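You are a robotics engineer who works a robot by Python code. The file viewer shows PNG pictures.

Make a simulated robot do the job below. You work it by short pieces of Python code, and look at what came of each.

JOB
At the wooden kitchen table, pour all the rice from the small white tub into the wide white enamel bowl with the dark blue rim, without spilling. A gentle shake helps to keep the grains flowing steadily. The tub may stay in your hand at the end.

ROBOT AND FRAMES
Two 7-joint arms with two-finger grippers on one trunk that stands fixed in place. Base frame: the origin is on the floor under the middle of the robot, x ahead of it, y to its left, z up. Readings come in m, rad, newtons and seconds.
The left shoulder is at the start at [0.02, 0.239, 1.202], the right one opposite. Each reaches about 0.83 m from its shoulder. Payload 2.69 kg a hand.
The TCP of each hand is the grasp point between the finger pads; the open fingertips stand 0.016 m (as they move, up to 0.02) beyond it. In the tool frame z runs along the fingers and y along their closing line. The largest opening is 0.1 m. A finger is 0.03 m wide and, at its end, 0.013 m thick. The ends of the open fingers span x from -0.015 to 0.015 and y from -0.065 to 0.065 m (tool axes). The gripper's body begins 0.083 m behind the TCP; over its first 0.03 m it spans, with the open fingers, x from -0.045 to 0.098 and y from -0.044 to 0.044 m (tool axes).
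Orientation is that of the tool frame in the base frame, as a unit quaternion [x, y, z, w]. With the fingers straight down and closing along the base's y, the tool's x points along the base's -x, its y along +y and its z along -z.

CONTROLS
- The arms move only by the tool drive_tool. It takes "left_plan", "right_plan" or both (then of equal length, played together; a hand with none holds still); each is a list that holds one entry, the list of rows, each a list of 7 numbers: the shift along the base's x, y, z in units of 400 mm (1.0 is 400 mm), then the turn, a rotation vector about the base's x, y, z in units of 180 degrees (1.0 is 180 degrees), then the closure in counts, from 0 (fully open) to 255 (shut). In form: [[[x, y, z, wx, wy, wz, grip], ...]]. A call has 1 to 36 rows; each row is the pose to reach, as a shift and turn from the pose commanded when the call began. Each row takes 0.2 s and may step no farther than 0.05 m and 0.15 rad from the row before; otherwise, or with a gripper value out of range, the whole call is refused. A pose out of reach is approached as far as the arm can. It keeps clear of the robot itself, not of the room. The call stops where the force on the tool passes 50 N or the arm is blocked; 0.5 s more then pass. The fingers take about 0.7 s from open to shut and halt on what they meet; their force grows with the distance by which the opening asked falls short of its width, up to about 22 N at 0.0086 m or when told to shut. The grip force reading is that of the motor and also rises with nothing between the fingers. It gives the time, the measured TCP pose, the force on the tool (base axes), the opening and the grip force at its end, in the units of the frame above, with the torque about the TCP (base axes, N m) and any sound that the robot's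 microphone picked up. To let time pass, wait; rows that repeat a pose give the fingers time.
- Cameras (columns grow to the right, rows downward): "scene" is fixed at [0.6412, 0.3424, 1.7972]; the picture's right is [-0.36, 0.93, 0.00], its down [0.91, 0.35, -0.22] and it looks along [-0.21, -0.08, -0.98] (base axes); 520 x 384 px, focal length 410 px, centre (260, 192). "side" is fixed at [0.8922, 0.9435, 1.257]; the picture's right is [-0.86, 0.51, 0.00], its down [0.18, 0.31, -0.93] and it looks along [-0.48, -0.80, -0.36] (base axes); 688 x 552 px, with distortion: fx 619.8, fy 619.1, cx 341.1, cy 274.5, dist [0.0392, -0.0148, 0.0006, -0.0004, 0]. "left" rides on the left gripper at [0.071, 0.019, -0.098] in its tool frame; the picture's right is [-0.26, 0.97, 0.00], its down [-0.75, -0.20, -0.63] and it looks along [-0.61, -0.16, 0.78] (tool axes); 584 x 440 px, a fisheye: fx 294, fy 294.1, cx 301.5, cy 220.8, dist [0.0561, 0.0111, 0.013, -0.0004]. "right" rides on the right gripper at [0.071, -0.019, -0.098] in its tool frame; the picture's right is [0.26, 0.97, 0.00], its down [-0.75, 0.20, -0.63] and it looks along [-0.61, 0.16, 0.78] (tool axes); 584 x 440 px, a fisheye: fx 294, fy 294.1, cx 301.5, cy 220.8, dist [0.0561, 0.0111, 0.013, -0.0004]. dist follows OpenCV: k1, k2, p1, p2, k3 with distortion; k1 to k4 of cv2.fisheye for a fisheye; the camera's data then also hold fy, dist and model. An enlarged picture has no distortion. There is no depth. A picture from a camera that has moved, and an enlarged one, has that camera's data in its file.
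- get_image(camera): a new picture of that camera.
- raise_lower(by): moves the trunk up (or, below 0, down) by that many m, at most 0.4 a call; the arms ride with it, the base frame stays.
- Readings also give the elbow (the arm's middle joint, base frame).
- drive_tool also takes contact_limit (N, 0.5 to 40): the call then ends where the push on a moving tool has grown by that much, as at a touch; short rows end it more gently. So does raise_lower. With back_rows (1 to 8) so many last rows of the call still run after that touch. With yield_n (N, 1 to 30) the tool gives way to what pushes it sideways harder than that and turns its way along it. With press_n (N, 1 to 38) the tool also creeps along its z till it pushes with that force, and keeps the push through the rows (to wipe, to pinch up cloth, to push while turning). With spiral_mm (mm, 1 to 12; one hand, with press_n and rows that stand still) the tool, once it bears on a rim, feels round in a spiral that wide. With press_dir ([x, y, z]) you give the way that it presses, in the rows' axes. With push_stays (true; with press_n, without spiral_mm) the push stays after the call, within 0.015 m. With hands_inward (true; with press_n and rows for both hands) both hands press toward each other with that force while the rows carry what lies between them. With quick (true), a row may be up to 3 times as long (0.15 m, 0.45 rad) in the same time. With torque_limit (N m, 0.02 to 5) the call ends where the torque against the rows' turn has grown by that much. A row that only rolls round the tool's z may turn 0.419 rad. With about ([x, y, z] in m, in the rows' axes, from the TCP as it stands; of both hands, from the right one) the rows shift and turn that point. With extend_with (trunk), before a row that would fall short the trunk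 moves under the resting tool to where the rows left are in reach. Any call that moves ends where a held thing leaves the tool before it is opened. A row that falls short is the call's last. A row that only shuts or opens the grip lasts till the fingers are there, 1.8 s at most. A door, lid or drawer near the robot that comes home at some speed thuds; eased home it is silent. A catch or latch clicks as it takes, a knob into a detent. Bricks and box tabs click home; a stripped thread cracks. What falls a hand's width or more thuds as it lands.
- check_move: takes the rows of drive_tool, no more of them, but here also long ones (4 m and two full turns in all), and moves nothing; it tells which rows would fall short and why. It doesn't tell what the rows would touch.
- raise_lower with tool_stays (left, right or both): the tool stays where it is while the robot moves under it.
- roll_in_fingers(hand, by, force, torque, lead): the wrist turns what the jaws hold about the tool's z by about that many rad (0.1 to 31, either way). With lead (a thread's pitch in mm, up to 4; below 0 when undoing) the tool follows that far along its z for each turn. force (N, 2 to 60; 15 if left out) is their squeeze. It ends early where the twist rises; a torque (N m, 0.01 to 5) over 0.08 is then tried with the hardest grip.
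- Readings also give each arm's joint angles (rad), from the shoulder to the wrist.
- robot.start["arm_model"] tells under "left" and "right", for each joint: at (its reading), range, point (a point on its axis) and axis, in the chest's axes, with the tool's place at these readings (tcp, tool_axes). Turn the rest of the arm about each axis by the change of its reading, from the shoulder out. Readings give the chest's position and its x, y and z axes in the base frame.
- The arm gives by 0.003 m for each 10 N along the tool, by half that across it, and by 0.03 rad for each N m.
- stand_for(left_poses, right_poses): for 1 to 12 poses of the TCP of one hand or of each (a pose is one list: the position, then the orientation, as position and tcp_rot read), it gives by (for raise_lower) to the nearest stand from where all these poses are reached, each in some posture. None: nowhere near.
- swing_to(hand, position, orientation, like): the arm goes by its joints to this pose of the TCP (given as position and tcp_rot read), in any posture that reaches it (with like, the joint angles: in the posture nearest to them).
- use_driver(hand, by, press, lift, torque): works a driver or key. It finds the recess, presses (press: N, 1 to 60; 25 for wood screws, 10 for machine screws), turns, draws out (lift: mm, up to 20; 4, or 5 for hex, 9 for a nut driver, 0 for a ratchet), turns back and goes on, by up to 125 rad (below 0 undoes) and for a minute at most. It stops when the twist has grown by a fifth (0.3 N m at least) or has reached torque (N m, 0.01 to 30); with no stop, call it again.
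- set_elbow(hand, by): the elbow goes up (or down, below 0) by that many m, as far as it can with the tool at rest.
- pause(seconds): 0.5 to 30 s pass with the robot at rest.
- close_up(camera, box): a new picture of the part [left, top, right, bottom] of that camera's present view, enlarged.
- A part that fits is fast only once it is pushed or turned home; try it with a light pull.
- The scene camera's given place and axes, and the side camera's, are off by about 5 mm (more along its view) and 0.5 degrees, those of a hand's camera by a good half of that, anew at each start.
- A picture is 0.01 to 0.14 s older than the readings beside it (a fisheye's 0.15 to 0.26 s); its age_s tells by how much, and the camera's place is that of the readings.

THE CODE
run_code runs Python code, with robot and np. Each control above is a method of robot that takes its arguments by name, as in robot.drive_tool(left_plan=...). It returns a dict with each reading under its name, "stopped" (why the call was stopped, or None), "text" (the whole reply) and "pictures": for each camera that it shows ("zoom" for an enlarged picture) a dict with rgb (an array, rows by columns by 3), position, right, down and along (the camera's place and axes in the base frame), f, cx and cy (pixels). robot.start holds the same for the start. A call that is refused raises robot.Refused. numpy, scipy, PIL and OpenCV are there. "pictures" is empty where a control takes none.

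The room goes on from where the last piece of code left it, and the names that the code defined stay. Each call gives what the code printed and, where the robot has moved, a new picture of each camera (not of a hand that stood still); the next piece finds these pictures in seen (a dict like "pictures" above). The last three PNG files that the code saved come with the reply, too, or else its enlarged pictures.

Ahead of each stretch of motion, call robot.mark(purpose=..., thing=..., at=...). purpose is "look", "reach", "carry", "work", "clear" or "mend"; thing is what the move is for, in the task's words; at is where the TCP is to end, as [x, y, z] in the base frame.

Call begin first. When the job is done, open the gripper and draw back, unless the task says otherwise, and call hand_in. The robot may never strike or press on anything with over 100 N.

Request:
begin()

```text
The code runs in /workdir/runs/start0.
clock: 0.0
left_position: [0.3669, 0.3874, 1.1714]
left_tcp_rot: [0.0, 1.0, -0.001, 0.0]
left_force: [0.2, -0.2, -0.4]
left_ft_torque: [0.0, 0.03, 0.02]
left_gripper_width: 0.1001
left_finger_force: 0.0
left_joint angles: [2.985, 0.091, -0.412, 1.944, -0.01, -1.002, -0.414]
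left_elbow: [0.0993, 0.2807, 1.512]
right_position: [0.4284, 0.0476, 1.1099]
right_tcp_rot: [0.0, 1.0, -0.001, 0.001]
right_force: [-0.2, 0.9, -1.1]
right_ft_torque: [0.01, -0.02, -0.01]
right_gripper_width: 0.1
right_finger_force: 0.1
right_joint angles: [2.037, 0.08, 1.368, 1.494, 2.032, 1.457, -1.801]
right_elbow: [0.3109, -0.2342, 1.3422]
trunk travel left (down, up): [-0.429, 0.261]
chest position: [0.022, -0.0004, 1.202]
chest axes: [[0.9999, 0.0003, -0.0173], [-0.0003, 1.0, 0.0], [0.0173, 0.0001, 0.9999]]
at 0 s; pictures: scene, right, left, side
```

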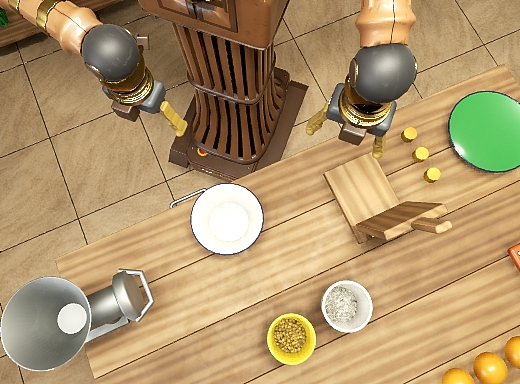

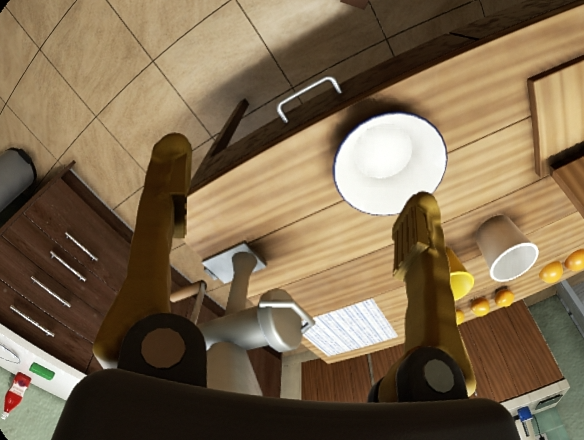

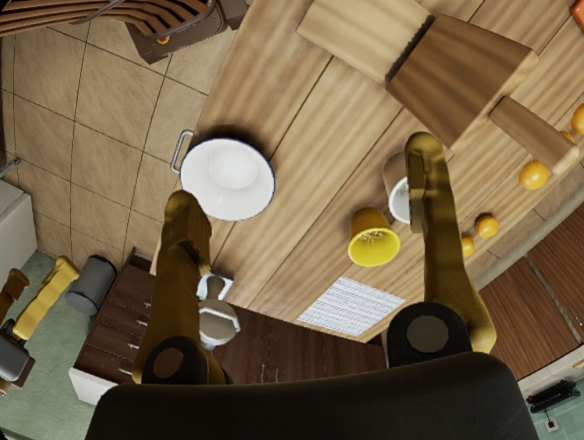

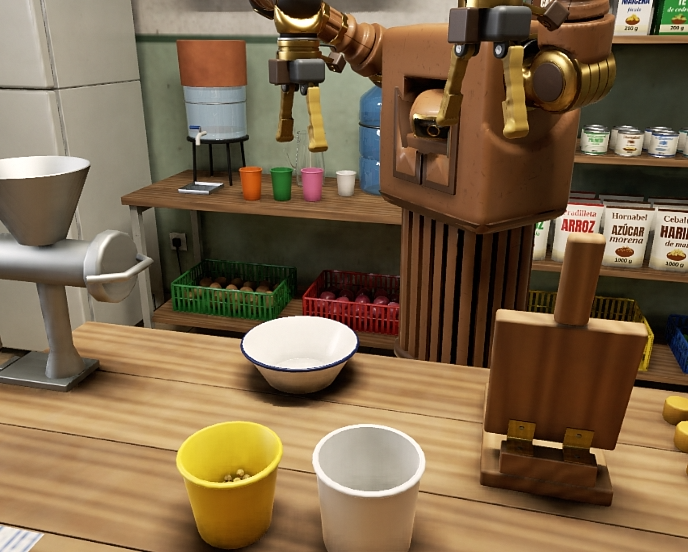

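```python
import json
print(robot.start.keys())
for k,v in robot.start['pictures'].items():
    print(k,{a:(b if a!='rgb' else b.shape) for a,b in v.items()})
print(robot.start['arm_model'])
from PIL import Image
Z={}
def zoom(name,cam,box):
    r=robot.close_up(camera=cam,box=box)
    p=r['pictures']['zoom']; Z[name]=p
    Image.fromarray(p['rgb']).save(name+'.png')
    print(name,{a:(b if a!='rgb' else b.shape) for a,b in p.items()})
    return p
zoom('sc_tub','scene',[255,265,385,375]);zoom('sd_tub','side',[290,400,450,552]);zoom('sc_bowl','scene',[165,165,285,265]);
```

```text
dict_keys(['stopped', 'text', 'clock', 'left_position', 'left_tcp_rot', 'left_force', 'left_ft_torque', 'left_gripper_width', 'left_finger_force', 'left_joint angles', 'left_elbow', 'right_position', 'right_tcp_rot', 'right_force', 'right_ft_torque', 'right_gripper_width', 'right_finger_force', 'right_joint angles', 'right_elbow', 'trunk travel left (down, up)', 'chest position', 'chest axes', 'pictures', 'arm_model'])
scene {'position': array([0.6412, 0.3424, 1.7972]), 'right': array([-0.3573,  0.934 ,  0.    ]), 'down': array([ 0.9109,  0.3485, -0.2208]), 'along': array([-0.2062, -0.0789, -0.9753]), 'f': 410.4, 'cx': 260.0, 'cy': 192.0, 'age_s': 0.066, 'rgb': (384, 520, 3)}
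right {'position': array([0.3569, 0.0292, 1.2088]), 'right': array([-2.608e-01,  9.654e-01, -7.000e-04]), 'down': array([0.7496, 0.203 , 0.63  ]), 'along': array([ 0.6083,  0.1638, -0.7766]), 'f': 294.0, 'cx': 301.5, 'cy': 220.8, 'fy': 294.1, 'dist': array([ 0.0561,  0.0111,  0.013 , -0.0004]), 'model': 'fisheye', 'age_s': 0.203, 'rgb': (440, 584, 3)}
left {'position': array([0.2953, 0.4057, 1.2688]), 'right': array([ 0.257 ,  0.9664, -0.0021]), 'down': array([ 0.751 , -0.1982,  0.6299]), 'along': array([ 0.6083, -0.1634, -0.7767]), 'f': 294.0, 'cx': 301.5, 'cy': 220.8, 'fy': 294.1, 'dist': array([ 0.0561,  0.0111,  0.013 , -0.0004]), 'model': 'fisheye', 'age_s': 0.2, 'rgb': (440, 584, 3)}
side {'position': array([0.8922, 0.9435, 1.257 ]), 'right': array([-0.8587,  0.5124,  0.    ]), 'down': array([ 0.1826,  0.3059, -0.9344]), 'along': array([-0.4788, -0.8024, -0.3563]), 'f': 619.8, 'cx': 341.1, 'cy': 274.5, 'fy': 619.1, 'dist': array([ 0.0392, -0.0148,  0.0006, -0.0004,  0.    ]), 'model': 'radial', 'age_s': 0.058, 'rgb': (552, 688, 3)}
{'left': {'at': [2.98416, 0.09006, -0.41137, 1.94517, -0.01117, -1.00217, -0.41417], 'range': [[-1.15192, 2.96706], [-0.40143, 2.56563], [-2.56563, 2.56563], [0.03491, 2.51327], [-2.86234, 2.86234], [-2.00713, 2.00713], [-3.00197, 3.00197]], 'point': [[-0.0008, 0.1697, 0.0004], [-0.0008, 0.2388, 0.0004], [0.0127, 0.2474, 0.0958], [0.0708, 0.2795, 0.3135], [0.1595, 0.3185, 0.2901], [0.3192, 0.3868, 0.1863], [0.3211, 0.3867, 0.1313]], 'axis': [[0.0, -1.0, 0.0], [-0.9902, 0.0, 0.1397], [-0.1391, -0.0899, -0.9862], [-0.4075, 0.9129, -0.0258], [-0.7892, -0.3378, 0.5129], [0.4023, -0.9153, 0.0162], [-0.034, 0.0028, 0.9994]], 'slides': [False, False, False, False, False, False, False], 'tcp': [0.3262, 0.3863, -0.0186], 'tool_axes': [[-0.9994, -0.0003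, -0.034], [-0.0003, 1.0, -0.0028], [0.034, -0.0028, -0.9994]]}, 'right': {'at': [2.03628, 0.07959, 1.36781, 1.49383, 2.03209, 1.45752, -1.80153], 'range': [[-1.15192, 2.96706], [-0.40143, 2.56563], [-2.56563, 2.56563], [0.03491, 2.51327], [-2.86234, 2.86234], [-2.00713, 2.00713], [-3.00197, 3.00197]], 'point': [[-0.0008, -0.1698, 0.0004], [-0.0008, -0.2389, 0.0004], [0.0846, -0.2466, 0.0452], [0.2887, -0.2356, 0.1454], [0.3363, -0.148, 0.1493], [0.3828, 0.0477, 0.1277], [0.3847, 0.0477, 0.0728]], 'axis': [[0.0, -1.0, 0.0], [0.4643, 0.0, -0.8857], [0.8829, -0.0795, 0.4628], [-0.4406, 0.2009, 0.875], [0.23, 0.9674, -0.1063], [-0.9732, 0.2277, -0.0336], [0.0342, -0.0012, -0.9994]], 'slides': [False, False, False, False, False, False, False], 'tcp': [0.3898, 0.0475, -0.0771], 'tool_axes': [[-0.9994, -0.0011, -0.0342], [-0.001, 1.0, -0.0012], [0.0342, -0.0012, -0.9994]]}}
sc_tub {'position': array([0.6412, 0.3424, 1.7972]), 'right': array([-0.3573,  0.934 ,  0.    ]), 'down': array([ 0.9109,  0.3485, -0.2208]), 'along': array([-0.2062, -0.0789, -0.9753]), 'f': 1432.6, 'cx': 50.5, 'cy': -254.8, 'age_s': 0.066, 'rgb': (384, 520, 3)}
sd_tub {'position': array([0.8922, 0.9435, 1.257 ]), 'right': array([-0.8587,  0.5124,  0.    ]), 'down': array([ 0.1826,  0.3059, -0.9344]), 'along': array([-0.4788, -0.8024, -0.3563]), 'f': 2258.1, 'cx': 239.0, 'cy': -456.4, 'age_s': 0.058, 'rgb': (548, 688, 3)}
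sc_bowl {'position': array([0.6412, 0.3424, 1.7972]), 'right': array([-0.3573,  0.934 ,  0.    ]), 'down': array([ 0.9109,  0.3485, -0.2208]), 'along': array([-0.2062, -0.0789, -0.9753]), 'f': 1575.8, 'cx': 394.4, 'cy': 103.7, 'age_s': 0.066, 'rgb': (384, 520, 3)}
at 0 s; pictures: sc_tub.png, sd_tub.png, sc_bowl.png
```

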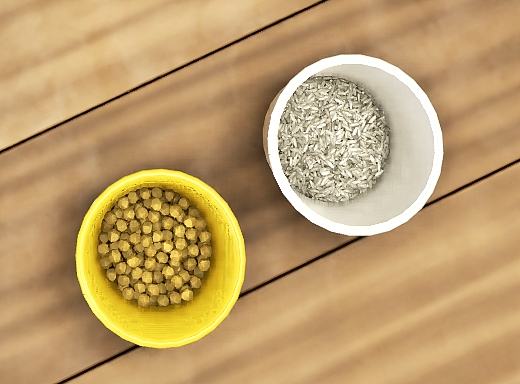

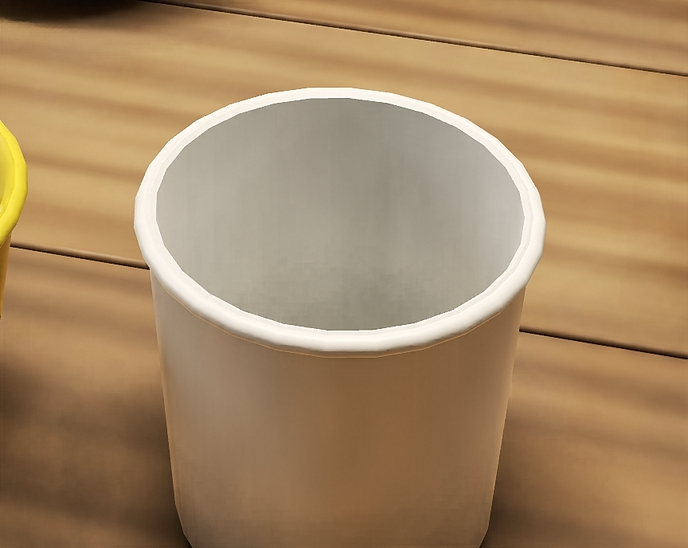

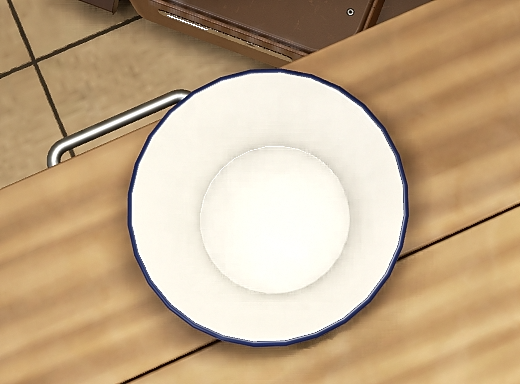

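```python
zoom('sd_bowl','side',[225,300,375,410]);zoom('rt_tub','right',[450,195,560,300]);zoom('lf_tub','left',[330,130,450,280]);
```

```text
sd_bowl {'position': array([0.8922, 0.9435, 1.257 ]), 'right': array([-0.8587,  0.5124,  0.    ]), 'down': array([ 0.1826,  0.3059, -0.9344]), 'along': array([-0.4788, -0.8024, -0.3563]), 'f': 2846.5, 'cx': 532.1, 'cy': -95.3, 'age_s': 0.058, 'rgb': (548, 688, 3)}
rt_tub {'position': array([0.3569, 0.0292, 1.2088]), 'right': array([-2.608e-01,  9.654e-01, -7.000e-04]), 'down': array([0.7496, 0.203 , 0.63  ]), 'along': array([ 0.6083,  0.1638, -0.7766]), 'f': 985.1, 'cx': -536.7, 'cy': 174.9, 'age_s': 0.203, 'rgb': (584, 584, 3)}
lf_tub {'position': array([0.2953, 0.4057, 1.2688]), 'right': array([ 0.257 ,  0.9664, -0.0021]), 'down': array([ 0.751 , -0.1982,  0.6299]), 'along': array([ 0.6083, -0.1634, -0.7767]), 'f': 1041.5, 'cx': -50.0, 'cy': 355.8, 'age_s': 0.2, 'rgb': (584, 584, 3)}
at 0 s; pictures: sd_bowl.png, rt_tub.png, lf_tub.png
```

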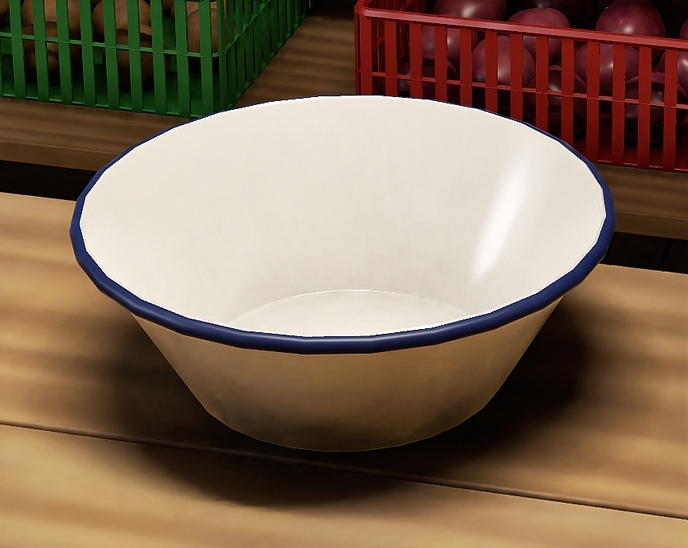

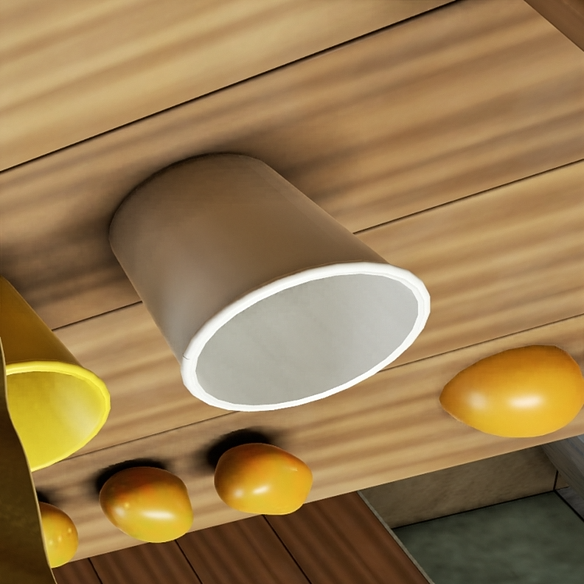

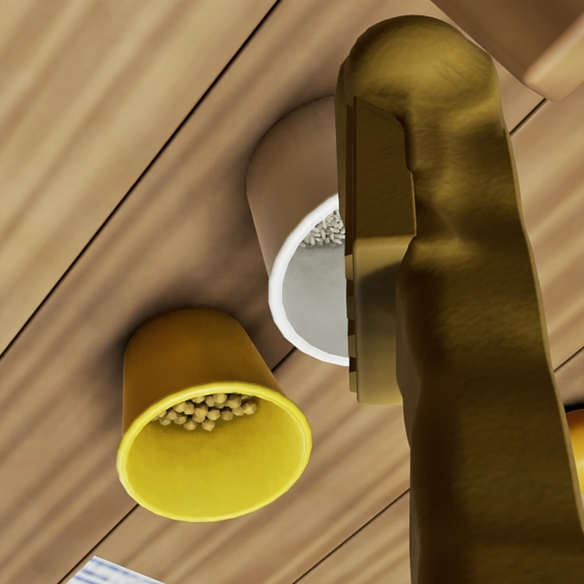

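```python
from scipy.optimize import least_squares
from scipy.spatial.transform import Rotation as R
import cv2
def ray(p,u,v):
    f=p['f'];fy=p.get('fy',f)
    K=np.array([[f,0,p['cx']],[0,fy,p['cy']],[0,0,1.]])
    pt=np.array([[[u,v]]],float)
    if p.get('model')=='fisheye': x,y=cv2.fisheye.undistortPoints(pt,K,np.array(p['dist'],float))[0,0]
    elif p.get('model')=='radial': x,y=cv2.undistortPoints(pt,K,np.array(p['dist'],float))[0,0]
    else: x,y=(u-p['cx'])/f,(v-p['cy'])/fy
    d=x*np.array(p['right'])+y*np.array(p['down'])+np.array(p['along'])
    return np.array(p['position']),d/np.linalg.norm(d)
def onz(p,u,v,z):
    o,d=ray(p,u,v); return o+d*(z-o[2])/d[2]
def proj(p,P):
    P=np.atleast_2d(P)-np.array(p['position'])
    c=np.stack([P@p['right'],P@p['down'],P@p['along']],1)
    f=p['f'];fy=p.get('fy',f)
    K=np.array([[f,0,p['cx']],[0,fy,p['cy']],[0,0,1.]])
    if p.get('model')=='fisheye': return cv2.fisheye.projectPoints(c[None],np.zeros(3),np.zeros(3),K,np.array(p['dist'],float))[0][0]
    d=np.array(p['dist'],float) if p.get('model')=='radial' else np.zeros(5)
    return cv2.projectPoints(c,np.zeros(3),np.zeros(3),K,d)[0][:,0]
def tri(*obs):
    A=np.zeros((3,3));b=np.zeros(3);rs=[]
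    for p,u,v in obs:
        o,d=ray(p,u,v);M=np.eye(3)-np.outer(d,d);A+=M;b+=M@o;rs.append((o,M))
    x=np.linalg.solve(A,b)
    return x,[round(float(np.linalg.norm(M@(x-o))),4) for o,M in rs]
def fitcirc(obs,x0):
    def res(x):
        return np.array([np.linalg.norm(onz(p,u,v,x[2])[:2]-x[:2])-x[3] for p,pts in obs for u,v in pts])
    s=least_squares(res,x0);return s.x,np.round(s.fun,4)
tub=[(Z['sc_tub'],[(268,145),(443,147),(355,54),(355,236)]),(Z['sd_tub'],[(135,218),(545,222),(340,88),(340,350)]),(Z['rt_tub'],[(181,375),(430,298),(350,264),(250,411)])]
print(fitcirc(tub,[.65,.5,.9,.05]))
print(fitcirc(tub[:2],[.65,.5,.9,.05]))
print(fitcirc([tub[0],tub[2]],[.65,.5,.9,.05]))
print(fitcirc(tub[1:],[.65,.5,.9,.05]))
S=robot.start['pictures']
bowl=[(Z['sc_bowl'],[(127,210),(409,205),(268,69),(268,347)]),(Z['sd_bowl'],[(70,230),(615,220),(345,95),(340,348)]),(S['right'],[(333,170),(448,158),(392,112),(385,216)]),(S['left'],[(180,175),(276,183),(222,138),(232,221)])]
print(fitcirc(bowl,[.5,.2,.9,.08]))
yel=[(Z['sc_tub'],[(76,258),(245,258),(160,169),(160,348)]),(S['side'],[(176,458),(283,448),(232,421),(228,487)]),(Z['lf_tub'],[(117,465),(312,440),(220,381),(200,521)])]
print(fitcirc(yel,[.7,.4,.9,.05]))
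```

```text
(array([0.61304412, 0.53227532, 0.87829726, 0.05459284]), array([-0.0016,  0.001 , -0.0034,  0.003 ,  0.0019, -0.0029,  0.0018,
       -0.0012, -0.0014,  0.0023,  0.0029, -0.0023]))
(array([0.61624016, 0.53363502, 0.8816767 , 0.05403469]), array([-0.0005,  0.0003,  0.0005, -0.0003,  0.0003, -0.0008,  0.0002,
        0.0003]))
(array([0.61399542, 0.53620647, 0.87479032, 0.05495763]), array([ 0.0008, -0.002 , -0.0016,  0.0008, -0.0011,  0.002 ,  0.001 ,
        0.    ]))
(array([0.61187088, 0.53072154, 0.87806802, 0.05474034]), array([ 0.0021, -0.003 ,  0.    ,  0.0003, -0.0021,  0.0023,  0.0009,
       -0.0005]))
(array([0.52119368, 0.21084948, 0.83855528, 0.08699734]), array([-0.0022,  0.0022, -0.0068,  0.0055,  0.0036, -0.0035,  0.004 ,
       -0.0006,  0.0005,  0.0015,  0.0035, -0.0027,  0.0004, -0.0014,
        0.0017, -0.0057]))
(array([0.71860482, 0.44150411, 0.86671843, 0.05263747]), array([-0.0031,  0.0026, -0.0054,  0.0048,  0.0033, -0.0029,  0.004 ,
       -0.0025,  0.0009, -0.0017,  0.0055, -0.0054]))
at 0 s; pictures: none, as the robot has not moved
```

```python
zoom('rt_tub2','right',[468,205,548,290]);zoom('sc_tub2','scene',[305,273,390,338]);zoom('sd_tub2','side',[160,400,450,552]);
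```

```text
rt_tub2 {'position': array([0.3569, 0.0292, 1.2088]), 'right': array([-2.608e-01,  9.654e-01, -7.000e-04]), 'down': array([0.7496, 0.203 , 0.63  ]), 'along': array([ 0.6083,  0.1638, -0.7766]), 'f': 1350.4, 'cx': -840.0, 'cy': 137.0, 'age_s': 0.203, 'rgb': (584, 584, 3)}
sc_tub2 {'position': array([0.6412, 0.3424, 1.7972]), 'right': array([-0.3573,  0.934 ,  0.    ]), 'down': array([ 0.9109,  0.3485, -0.2208]), 'along': array([-0.2062, -0.0789, -0.9753]), 'f': 2424.3, 'cx': -256.9, 'cy': -478.5, 'age_s': 0.066, 'rgb': (384, 520, 3)}
sd_tub2 {'position': array([0.8922, 0.9435, 1.257 ]), 'right': array([-0.8587,  0.5124,  0.    ]), 'down': array([ 0.1826,  0.3059, -0.9344]), 'along': array([-0.4788, -0.8024, -0.3563]), 'f': 1476.8, 'cx': 429.2, 'cy': -112.5, 'age_s': 0.058, 'rgb': (548, 688, 3)}
at 0 s; pictures: rt_tub2.png, sc_tub2.png, sd_tub2.png
```

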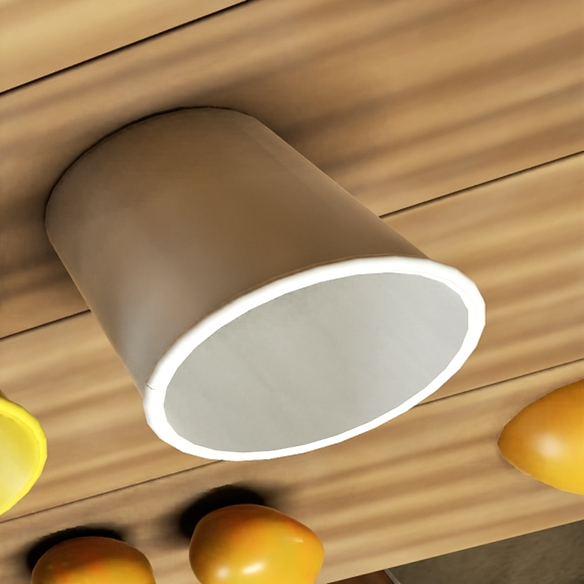

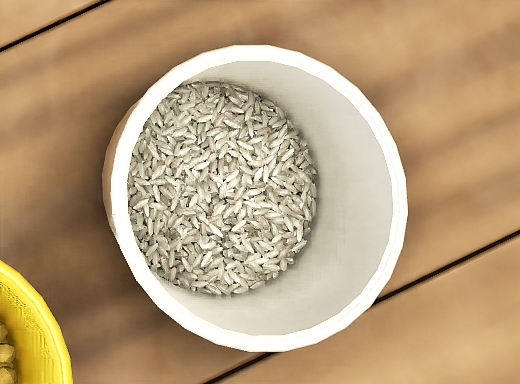

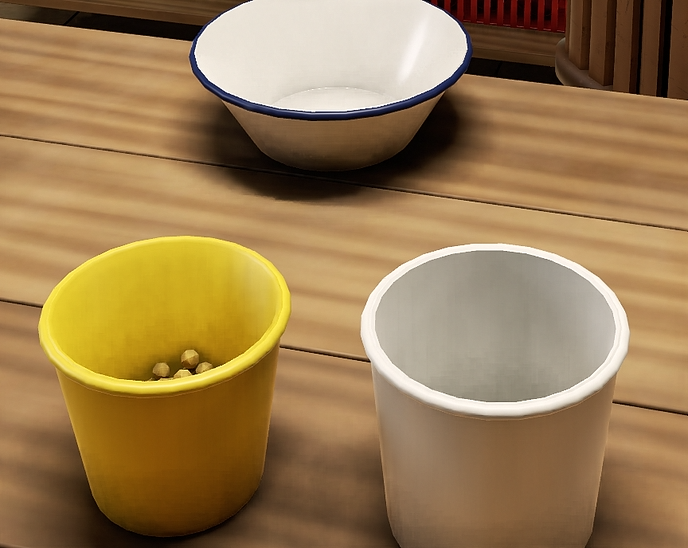

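```python
def camof(p):
    for k in S:
        if np.allclose(S[k]['position'],p['position'],atol=1e-4): return k
def corr(p,c):
    q=dict(p);Rm=R.from_rotvec(c[3:]).as_matrix()
    q['position']=np.array(p['position'])+c[:3]
    for k in('right','down','along'): q[k]=Rm@np.array(p[k])
    return q
cams=['scene','side','left','right']
obs={
'tub_rim':[(Z['sc_tub2'],[(111,195),(408,205),(258,44),(262,352)]),(Z['sd_tub'],[(135,218),(545,222),(340,88),(340,354)]),(Z['rt_tub2'],[(144,408),(486,310),(385,256),(240,461)]),(Z['lf_tub'],[(268,297),(300,222),(300,350)])],
'tub_bot':[(Z['rt_tub2'],[(45,215),(65,170),(120,130),(200,106),(245,113)]),(Z['lf_tub'],[(246,180),(275,125),(330,96)])],
'yel_rim':yel,
'yel_bot':[(Z['lf_tub'],[(125,350),(150,320),(200,307),(235,318)]),(Z['sd_tub2'],[(165,537),(110,520),(230,518)])],
'bowl_rim':bowl,
'bowl_bot':[(Z['sd_bowl'],[(345,451),(225,424),(465,421)])],
'bowl_in':[(Z['sd_bowl'],[(345,290),(250,311),(440,302)]),(Z['sc_bowl'],[(201,220),(350,220),(275,146),(275,294)])],
}
def unpack(x):
    zt,tx,ty,tz,tr,tb,yx,yy,yz,yr,yb,bx,by,bz,br,bb,bi,biz=x[:18]
    return {'tub_rim':(tx,ty,tz,tr),'tub_bot':(tx,ty,zt+.002,tb),'yel_rim':(yx,yy,yz,yr),'yel_bot':(yx,yy,zt+.002,yb),'bowl_rim':(bx,by,bz,br),'bowl_bot':(bx,by,zt,bb),'bowl_in':(bx,by,biz,bi)},{k:x[18+6*i:24+6*i] for i,k in enumerate(cams)}
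def res(x):
    C,cc=unpack(x);r=[]
    for n,o in obs.items():
        c=C[n]
        for p,pts in o:
            q=corr(p,cc[camof(p)])
            w=0.0015 if p is S['left'] or p is S['right'] else 0.0008
            for u,v in pts: r.append((np.linalg.norm(onz(q,u,v,c[2])[:2]-c[:2])-c[3])/w)
    for k in cams:
        s=1 if k in('scene','side') else .55
        r+=list(cc[k][:3]/(.004*s))+list(cc[k][3:]/(.006*s))
    return np.array(r)
x0=np.r_[.77,.613,.532,.878,.054,.043,.718,.44,.867,.052,.04,.52,.21,.838,.087,.05,.048,.775,np.zeros(24)]
s=least_squares(res,x0);C,CC=unpack(s.x)
for k,v in C.items(): print(k,np.round(v,4))
for k,v in CC.items(): print(k,np.round(v,4))
print(np.round(s.fun,1))
print(np.round(np.sqrt(np.diag(np.linalg.inv(s.jac.T@s.jac)))[:18],4))
# silhouettes -> radius vs height
def sil(p,u,v,c):
    o,d=ray(corr(p,CC[camof(p)]),u,v);t=np.dot(np.array(c[:2])-o[:2],d[:2])/np.dot(d[:2],d[:2]);P=o+t*d
    return round(P[2],4),round(np.linalg.norm(P[:2]-c[:2]),4)
for u,v in[(150,275),(527,285),(163,390),(511,390),(175,495),(495,495)]: print('sd',sil(Z['sd_tub'],u,v,C['tub_rim']))
for u,v in[(50,243),(260,120),(90,310),(380,216),(140,392),(425,255)]: print('rt',sil(Z['rt_tub2'],u,v,C['tub_rim']))
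```

```text
tub_rim [0.6115 0.5313 0.8741 0.0549]
tub_bot [0.6115 0.5313 0.7768 0.0442]
yel_rim [0.7184 0.4418 0.8642 0.0526]
yel_bot [0.7184 0.4418 0.7768 0.0374]
bowl_rim [0.5206 0.2096 0.8332 0.0874]
bowl_bot [0.5206 0.2096 0.7748 0.0505]
bowl_in [0.5206 0.2096 0.7775 0.0489]
scene [-0.0013 -0.0014  0.0022 -0.0035  0.0032 -0.0007]
side [-0.0028 -0.0007 -0.0016  0.0056  0.     -0.0001]
left [-0.0003  0.0007  0.0022  0.001  -0.0001 -0.0009]
right [ 0.0015 -0.0001 -0.0024 -0.0024  0.001  -0.0006]
[-0.5 -0.3 -0.1 -0.4 -0.7 -0.8  0.2  0.6  0.  -0.1  0.6  1.2  0.2  0.3
 -0.2 -0.5  0.7 -0.2  0.7 -0.1  0.  -0.5 -0.2 -0.3 -0.5 -0.3  0.1 -0.
 -0.   0.7 -0.6 -0.1 -0.4  1.6 -0.2  0.4 -0.9 -1.1  0.6  0.4  0.3  0.5
  0.3 -0.2 -0.2 -0.4  0.  -0.5  0.2  0.5  0.1  0.8  0.3  0.3  0.3 -0.3
 -0.9 -0.3 -0.4  0.2  0.2 -0.4 -0.1  0.7 -0.4  0.2 -0.   0.1 -0.3 -0.3
  0.6 -0.6  0.5 -0.1 -0.7 -0.2 -0.4  0.9  0.  -0.  -0.1  0.3  1.   0.3
 -0.  -0.3  0.7 -0.  -1.1 -0.7  0.3 -0.2]
[0.0029 0.0019 0.0019 0.0025 0.0003 0.0007 0.0021 0.0018 0.0025 0.0003
 0.0007 0.0019 0.0018 0.0028 0.0004 0.0012 0.0005 0.003 ]
sd (np.float64(0.8544), np.float64(0.0505))
sd (np.float64(0.8559), np.float64(0.0504))
sd (np.float64(0.8153), np.float64(0.0474))
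sd (np.float64(0.8204), np.float64(0.0478))
sd (np.float64(0.7781), np.float64(0.0444))
sd (np.float64(0.7833), np.float64(0.0451))
rt (np.float64(0.7768), np.float64(0.0447))
rt (np.float64(0.774), np.float64(0.0444))
rt (np.float64(0.8152), np.float64(0.0476))
rt (np.float64(0.8365), np.float64(0.0493))
rt (np.float64(0.8575), np.float64(0.0504))
rt (np.float64(0.858), np.float64(0.0503))
at 0 s; pictures: none, as the robot has not moved
```

```python
zoom('sd_gr','side',[410,0,570,150]);zoom('sc_gr','scene',[290,70,420,170]);zoom('sd_gr2','side',[240,0,360,160]);
```

```text
sd_gr {'position': array([0.8922, 0.9435, 1.257 ]), 'right': array([-0.8587,  0.5124,  0.    ]), 'down': array([ 0.1826,  0.3059, -0.9344]), 'along': array([-0.4788, -0.8024, -0.3563]), 'f': 2277.6, 'cx': -200.1, 'cy': 1003.2, 'age_s': 0.058, 'rgb': (548, 688, 3)}
sc_gr {'position': array([0.6412, 0.3424, 1.7972]), 'right': array([-0.3573,  0.934 ,  0.    ]), 'down': array([ 0.9109,  0.3485, -0.2208]), 'along': array([-0.2062, -0.0789, -0.9753]), 'f': 1575.8, 'cx': -104.8, 'cy': 468.5, 'age_s': 0.066, 'rgb': (384, 520, 3)}
sd_gr2 {'position': array([0.8922, 0.9435, 1.257 ]), 'right': array([-0.8587,  0.5124,  0.    ]), 'down': array([ 0.1826,  0.3059, -0.9344]), 'along': array([-0.4788, -0.8024, -0.3563]), 'f': 2139.0, 'cx': 485.4, 'cy': 942.5, 'age_s': 0.058, 'rgb': (548, 688, 3)}
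at 0 s; pictures: sd_gr.png, sc_gr.png, sd_gr2.png
```

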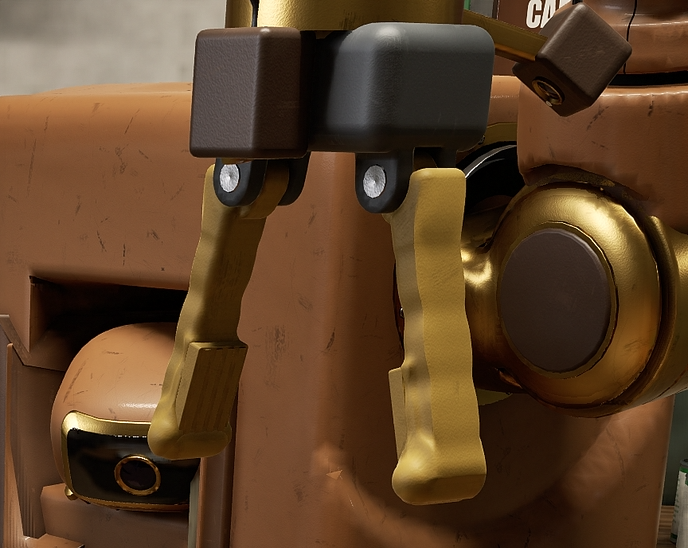

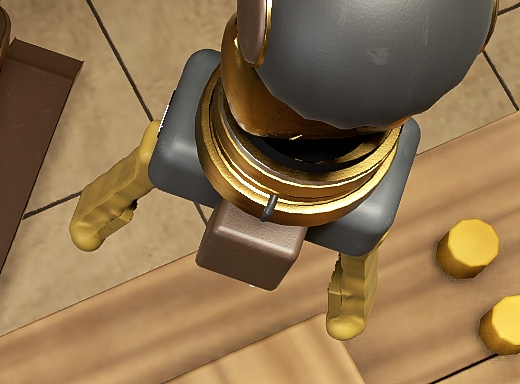

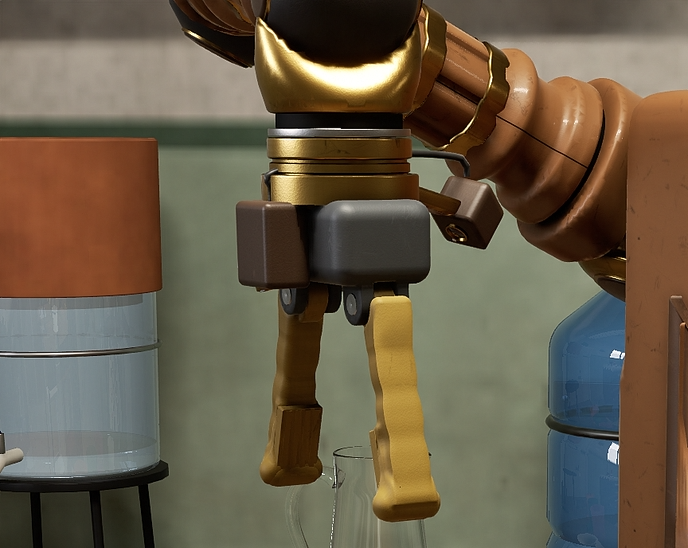

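```python
zoom('sd_pr','side',[440,220,688,520]);zoom('sc_pr','scene',[310,135,470,255]);zoom('sc_gr2','scene',[75,50,205,150]);
```

```text
sd_pr {'position': array([0.8922, 0.9435, 1.257 ]), 'right': array([-0.8587,  0.5124,  0.    ]), 'down': array([ 0.1826,  0.3059, -0.9344]), 'along': array([-0.4788, -0.8024, -0.3563]), 'f': 1137.3, 'cx': 49.4, 'cy': 99.9, 'age_s': 0.058, 'rgb': (548, 688, 3)}
sc_pr {'position': array([0.6412, 0.3424, 1.7972]), 'right': array([-0.3573,  0.934 ,  0.    ]), 'down': array([ 0.9109,  0.3485, -0.2208]), 'along': array([-0.2062, -0.0789, -0.9753]), 'f': 1313.2, 'cx': -156.0, 'cy': 182.4, 'age_s': 0.066, 'rgb': (384, 520, 3)}
sc_gr2 {'position': array([0.6412, 0.3424, 1.7972]), 'right': array([-0.3573,  0.934 ,  0.    ]), 'down': array([ 0.9109,  0.3485, -0.2208]), 'along': array([-0.2062, -0.0789, -0.9753]), 'f': 1575.8, 'cx': 720.8, 'cy': 545.3, 'age_s': 0.066, 'rgb': (384, 520, 3)}
at 0 s; pictures: sd_pr.png, sc_pr.png, sc_gr2.png
```

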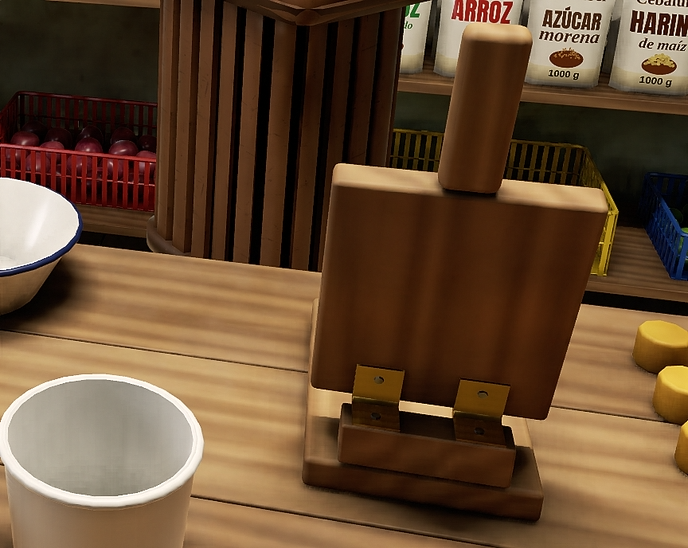

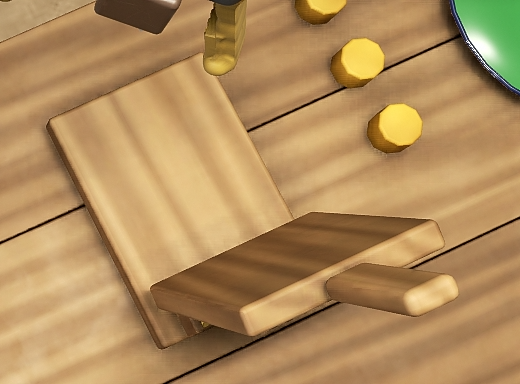

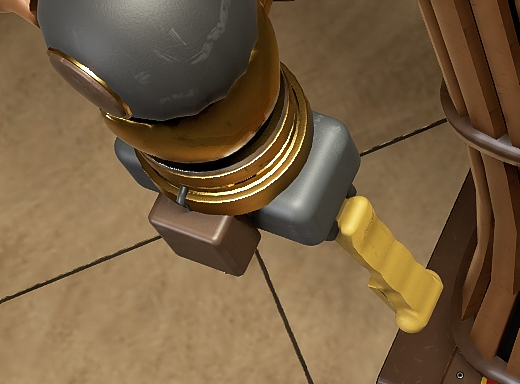

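```python
def cz(n): return corr(Z[n],CC[camof(Z[n])])
print('lid top -y', tri((cz('sd_pr'),333,186),(cz('sc_pr'),250,337)))
print('lid top +y', tri((cz('sd_pr'),606,213),(cz('sc_pr'),445,245)))
print('handle top', tri((cz('sd_pr'),497,32),(cz('sc_pr'),431,295)))
for uv in[(304,483),(540,520)]: print('base',onz(cz('sd_pr'),*uv,.775))
for uv in[(47,122),(160,348),(205,52)]: print('base',onz(cz('sc_pr'),*uv,.80))
zoom('lf_f1','left',[120,170,260,400]);zoom('lf_f2','left',[370,115,510,370]);zoom('sd_f','side',[430,35,540,145])
```

```text
lid top -y (array([0.46834652, 0.54109508, 0.98875603]), [0.0005, 0.0005])
lid top +y (array([0.37002934, 0.63779922, 0.98937113]), [0.0007, 0.0007])
handle top (array([0.43209647, 0.60215221, 1.08763968]), [0.0003, 0.0003])
base [0.45513384 0.52902599 0.775     ]
base [0.35596413 0.62596676 0.775     ]
base [0.32239162 0.38902274 0.8       ]
base [0.46021697 0.52676209 0.8       ]
base [0.22253752 0.48813407 0.8       ]
lf_f1 {'position': array([0.2953, 0.4057, 1.2688]), 'right': array([ 0.257 ,  0.9664, -0.0021]), 'down': array([ 0.751 , -0.1982,  0.6299]), 'along': array([ 0.6083, -0.1634, -0.7767]), 'f': 608.5, 'cx': 571.0, 'cy': 118.4, 'age_s': 0.2, 'rgb': (584, 584, 3)}
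lf_f2 {'position': array([0.2953, 0.4057, 1.2688]), 'right': array([ 0.257 ,  0.9664, -0.0021]), 'down': array([ 0.751 , -0.1982,  0.6299]), 'along': array([ 0.6083, -0.1634, -0.7767]), 'f': 544.4, 'cx': -15.5, 'cy': 236.2, 'age_s': 0.2, 'rgb': (584, 584, 3)}
sd_f {'position': array([0.8922, 0.9435, 1.257 ]), 'right': array([-0.8587,  0.5124,  0.    ]), 'down': array([ 0.1826,  0.3059, -0.9344]), 'along': array([-0.4788, -0.8024, -0.3563]), 'f': 3102.3, 'cx': -372.8, 'cy': 1193.5, 'age_s': 0.058, 'rgb': (548, 688, 3)}
at 0 s; pictures: lf_f1.png, lf_f2.png, sd_f.png
```

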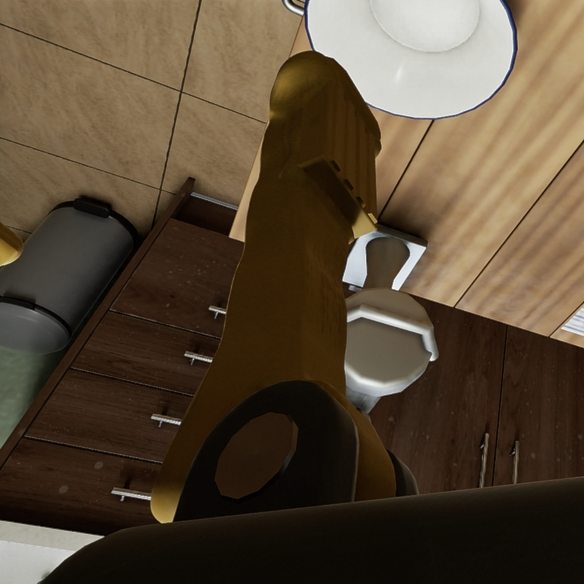

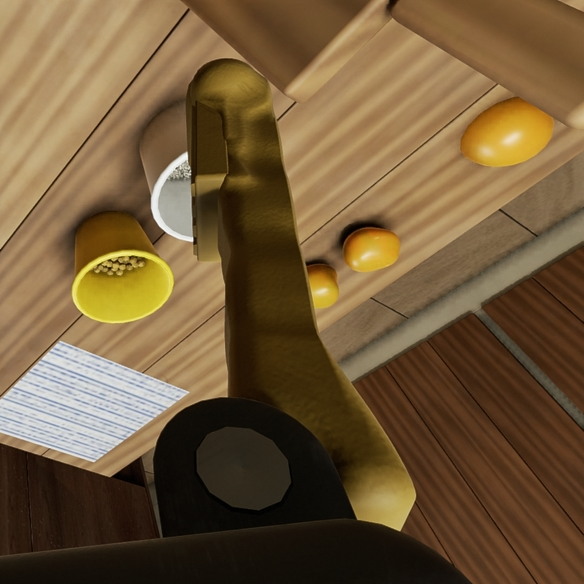

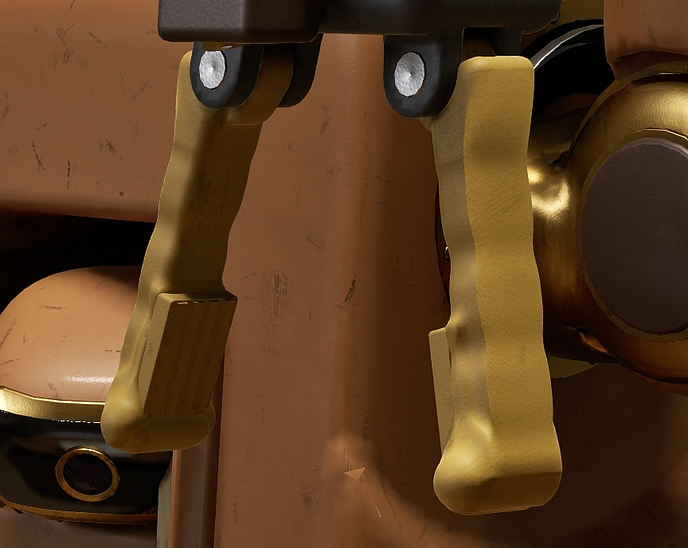

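```python
P0=np.array(robot.start['left_position']);R0=R.from_quat(robot.start['left_tcp_rot'])
def ontool(p,u,v,x):
    o,d=ray(p,u,v);o=R0.inv().apply(o-P0);d=R0.inv().apply(d);return np.round(o+d*(x-o[0])/d[0],4)
print('side view')
for n,uv,x in[('pivR',(212,68),-.015),('pivL',(409,73),-.015),('padR top',(172,303),-.01),('padR top far',(237,300),.01),('padR bot',(144,414),-.01),('padR bot far',(208,411),.01),('padL top',(429,333),-.01),('padL bot',(440,445),-.01),('tipR',(155,452),0),('tipL',(497,513),0)]:
    print(n,ontool(cz('sd_f'),*uv,x))
print('hand view')
for n,z,uv,x in[('piv','lf_f2',(243,468),.015),('piv','lf_f1',(257,455),.015),('pad top','lf_f2',(196,176),.01),('pad top far','lf_f2',(198,260),-.01),('pad bot','lf_f2',(194,100),.01),('tip','lf_f2',(228,59),.012),('pad top','lf_f1',(326,156),.01),('pad top far','lf_f1',(378,224),-.01),('pad bot','lf_f1',(336,66),.01),('pad bot far','lf_f1',(381,135),-.01)]:
    print(n,ontool(Z[z],*uv,x))
# rice level
c=C['tub_rim']
for uv in[(318,190),(290,120),(280,270),(215,296),(215,82)]:
    zs=np.linspace(.775,.87,400);e=[abs(np.linalg.norm(onz(cz('sc_tub2'),*uv,z)[:2]-c[:2])-(0.0443-.002+.077*(z-.775))) for z in zs];print(uv,zs[np.argmin(e)])
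for uv in[(156,215),(525,218),(340,97),(345,331)]: print('inner r',np.linalg.norm(onz(cz('sd_tub'),*uv,c[2]+.002)[:2]-c[:2]))
```

```text
side view
pivR [-0.015  -0.0309 -0.0682]
pivL [-0.015   0.0329 -0.0686]
padR top [-0.01   -0.0455 -0.0143]
padR top far [ 0.01   -0.0448 -0.0142]
padR bot [-0.01   -0.0533  0.0128]
padR bot far [ 0.01   -0.0525  0.0132]
padL top [-0.01    0.041  -0.0149]
padL bot [-0.01    0.0476  0.0084]
tipR [ 0.     -0.06    0.0235]
tipL [0.     0.0569 0.0228]
hand view
piv [ 0.015   0.0295 -0.07  ]
piv [ 0.015  -0.0309 -0.0702]
pad top [ 0.01    0.0413 -0.014 ]
pad top far [-0.01   0.041 -0.015]
pad bot [0.01   0.0489 0.0134]
tip [0.012  0.0598 0.0248]
pad top [ 0.01   -0.0448 -0.015 ]
pad top far [-0.01   -0.0444 -0.0145]
pad bot [ 0.01   -0.0537  0.0178]
pad bot far [-0.01   -0.0517  0.0156]
(318, 190) 0.7814285714285715
(290, 120) 0.7771428571428571
(280, 270) 0.7773809523809524
(215, 296) 0.7811904761904762
(215, 82) 0.775
inner r 0.04882219872662925
inner r 0.04886347445052885
inner r 0.04774655761351159
inner r 0.049561215691165436
at 0 s; pictures: none, as the robot has not moved
```

```python
AM=robot.start['arm_model']['left']
lo,hi=np.array(AM['range']).T
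CH=[np.array(robot.start['chest position']),np.array(robot.start['chest axes'])]
def fk(q,ch=None,T=True):
    cp,ca=ch or CH
    Rm=np.eye(3);t=np.zeros(3);pts=[]
    for i in range(7):
        p=np.array(AM['point'][i]);pts.append(Rm@p+t)
        Ri=R.from_rotvec(np.array(AM['axis'][i])*(q[i]-AM['at'][i])).as_matrix()
        t=t+Rm@(p-Ri@p);Rm=Rm@Ri
    A=ca.T
    return cp+A@(Rm@np.array(AM['tcp'])+t),A@Rm@np.array(AM['tool_axes']).T,np.array([cp+A@p for p in pts])
q0=np.array(robot.start['left_joint angles'])
print(fk(q0))
print(fk(q0,[CH[0],CH[1].T]))
print(robot.check_move(left_plan=[[[0.1,0,0,0,0,0.3,0]]]))
```

```text
(array([0.3481056 , 0.38622178, 1.1782125 ]), array([[-0.99984296, -0.00221653,  0.01911461],
       [-0.00220084,  0.99999318, -0.00406104],
       [-0.01910676, -0.00399778, -0.99984118]]), array([[0.02115609, 0.1692998 , 1.2024138 ],
       [0.02113536, 0.2383998 , 1.2024138 ],
       [0.03620062, 0.24710393, 1.29757537],
       [0.09785694, 0.27947034, 1.51427009],
       [0.18614674, 0.31855555, 1.48948758],
       [0.34415758, 0.38698027, 1.38320348],
       [0.3452383 , 0.38681092, 1.3281787 ]]))
(array([0.34896515, 0.38602765, 1.1895504 ]), array([[-0.99858471, -0.00147709,  0.0536884 ],
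       [-0.00159762,  0.99999469, -0.00398295],
       [-0.05368321, -0.00396169, -0.99858196]]), array([[0.02124407, 0.16930024, 1.20240309],
       [0.0212648 , 0.23840024, 1.20241   ],
       [0.03303432, 0.24708678, 1.29803673],
       [0.08717699, 0.27939667, 1.5167382 ],
       [0.17629467, 0.31843098, 1.49502906],
       [0.33792866, 0.38677015, 1.3942822 ],
       [0.34091211, 0.38660508, 1.33932772]]))
{'stopped': None, 'text': 'every row is in reach', 'every row is in reach': '', 'pictures': {}}
at 0 s; pictures: scene, side
```

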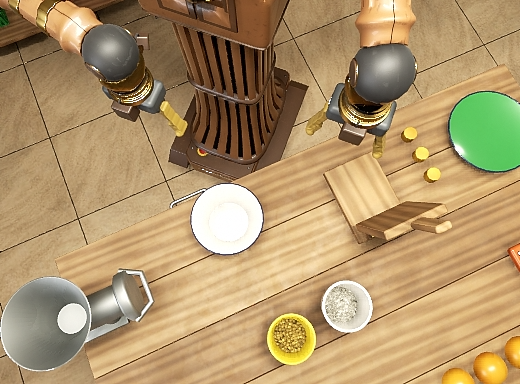

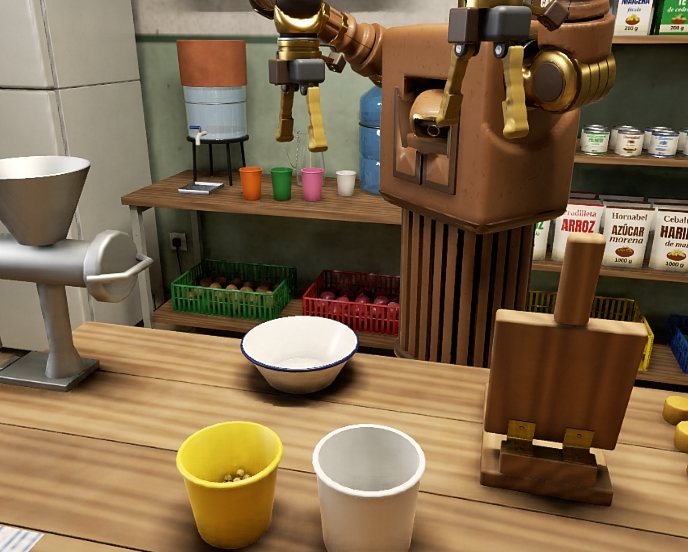

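```python
p_,R_,_=fk(q0,[np.zeros(3),np.eye(3)])
A=R0.as_matrix()@R.from_matrix(R_).as_matrix().T
CH=[P0-A@p_,A.T];print(CH)
D=np.radians
def ori(h,p,roll=0):
    z=np.array([np.cos(D(p))*np.cos(D(h)),np.cos(D(p))*np.sin(D(h)),-np.sin(D(p))])
    y=np.array([np.sin(D(h)),-np.cos(D(h)),0]);x=np.cross(y,z)
    return R.from_matrix(np.stack([x,y,z],1))*R.from_rotvec([0,0,D(roll)])
def ik(P,Rt,qs,w=0.003,ch=None):
    def r(q):
        p,Rm,_=fk(q,ch);return np.r_[p-P,0.3*(R.from_matrix(Rm)*Rt.inv()).as_rotvec(),w*(q-qs)]
    s=least_squares(r,np.clip(qs,lo+.021,hi-.021),bounds=(lo+.02,hi-.02),max_nfev=60)
    return s.x,np.linalg.norm(s.fun[:6])
TUB=np.array(C['tub_rim'][:2]);ZT=.775;BOWL=np.array(C['bowl_rim'][:3])
H,PI,HG,ZC=45,15,.038,.013
def grasp(H=H): return np.r_[TUB-ZC*np.array([np.cos(D(H)),np.sin(D(H))]),ZT+HG],ori(H,PI)
rng=np.random.default_rng(0)
Pg,Rg=grasp()
sols=[]
for i in range(40):
    q,e=ik(Pg,Rg,rng.uniform(lo,hi),w=0.0005)
    if e<1e-3: sols.append(q)
for q in sorted(sols,key=lambda q:q[2]): print(np.round(q,2),np.round(fk(q)[2][3],2))
print(robot.stand_for(left_poses=[list(Pg)+list(Rg.as_quat())])['text'])
```

```text
[array([0.04045747, 0.0014503 , 1.20065556]), array([[ 0.99933545, -0.0018721 , -0.03640253],
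       [ 0.00194496,  0.99999618,  0.00196617],
       [ 0.03639871, -0.00203566,  0.99933527]])]
[ 0.71 -0.23 -1.98  1.11 -2.7  -0.02  1.95] [0.25 0.19 0.96]
[ 1.29 -0.13 -0.81  1.12 -2.12 -0.63  0.34] [0.34 0.22 1.09]
[ 1.31 -0.1  -0.75  1.11  0.98  0.66 -2.84] [0.34 0.23 1.09]
[ 1.33 -0.09 -0.72  1.12 -2.17 -0.67  0.29] [0.35 0.23 1.1 ]
[ 1.33 -0.09 -0.72  1.12  0.97  0.68 -2.86] [0.35 0.23 1.1 ]
[ 1.4   0.01 -0.5   1.12  0.86  0.78 -2.98] [0.35 0.26 1.11]
[ 1.4   0.01 -0.5   1.12  0.85  0.78 -2.98] [0.35 0.26 1.11]
[ 1.46  0.19 -0.18  1.12 -2.47 -0.92 -0.03] [0.35 0.31 1.13]
[1.47 0.31 0.01 1.12 0.55 1.   2.98] [0.34 0.34 1.14]
[ 1.45  0.44  0.25  1.12 -2.73 -1.06 -0.31] [0.33 0.37 1.13]
[ 1.45  0.46  0.28  1.12 -2.75 -1.07 -0.33] [0.33 0.37 1.13]
[ 1.42  0.53  0.43  1.12 -2.84 -1.1  -0.42] [0.32 0.39 1.13]
[ 1.42  0.53  0.43  1.12 -2.84 -1.1  -0.42] [0.32 0.39 1.13]
[ 1.42  0.53  0.43  1.12 -2.84 -1.1  -0.42] [0.32 0.39 1.13]
[1.37 0.6  0.6  1.12 0.21 1.12 2.62] [0.3  0.41 1.12]
[ 0.98  0.79  1.46  1.12 -0.2   1.12  2.2 ] [0.24 0.45 1.06]
[ 0.94  0.79  1.53  1.12 -0.23  1.12  2.17] [0.24 0.45 1.05]
[ 0.88  0.79  1.64  1.12 -0.28  1.11  2.12] [0.23 0.45 1.04]
[ 0.85  0.79  1.69  1.12  2.84 -1.1  -1.04] [0.23 0.45 1.04]
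[ 0.85  0.79  1.69  1.12  2.84 -1.1  -1.04] [0.23 0.45 1.04]
[ 0.82  0.79  1.75  1.12 -0.32  1.09  2.08] [0.22 0.45 1.03]
[ 0.79  0.78  1.82  1.12 -0.35  1.08  2.04] [0.22 0.45 1.03]
[ 0.68  0.75  2.04  1.12  2.7  -1.05 -1.19] [0.21 0.44 1.01]
[ 0.65  0.74  2.1   1.12 -0.47  1.04  1.92] [0.2  0.44 1.  ]
[ 0.64  0.74  2.12  1.12 -0.48  1.03  1.91] [0.2  0.44 1.  ]
[ 0.59  0.71  2.23  1.12  2.61 -1.01 -1.28] [0.2  0.43 0.99]
[ 0.47  0.61  2.55  1.12 -0.67  0.92  1.71] [0.18 0.41 0.96]
[ 0.47  0.61  2.55  1.12 -0.67  0.92  1.71] [0.18 0.41 0.96]
[ 0.47  0.61  2.55  1.12 -0.67  0.92  1.71] [0.18 0.41 0.96]
by: -0.2
at 0 s; pictures: scene, side
```

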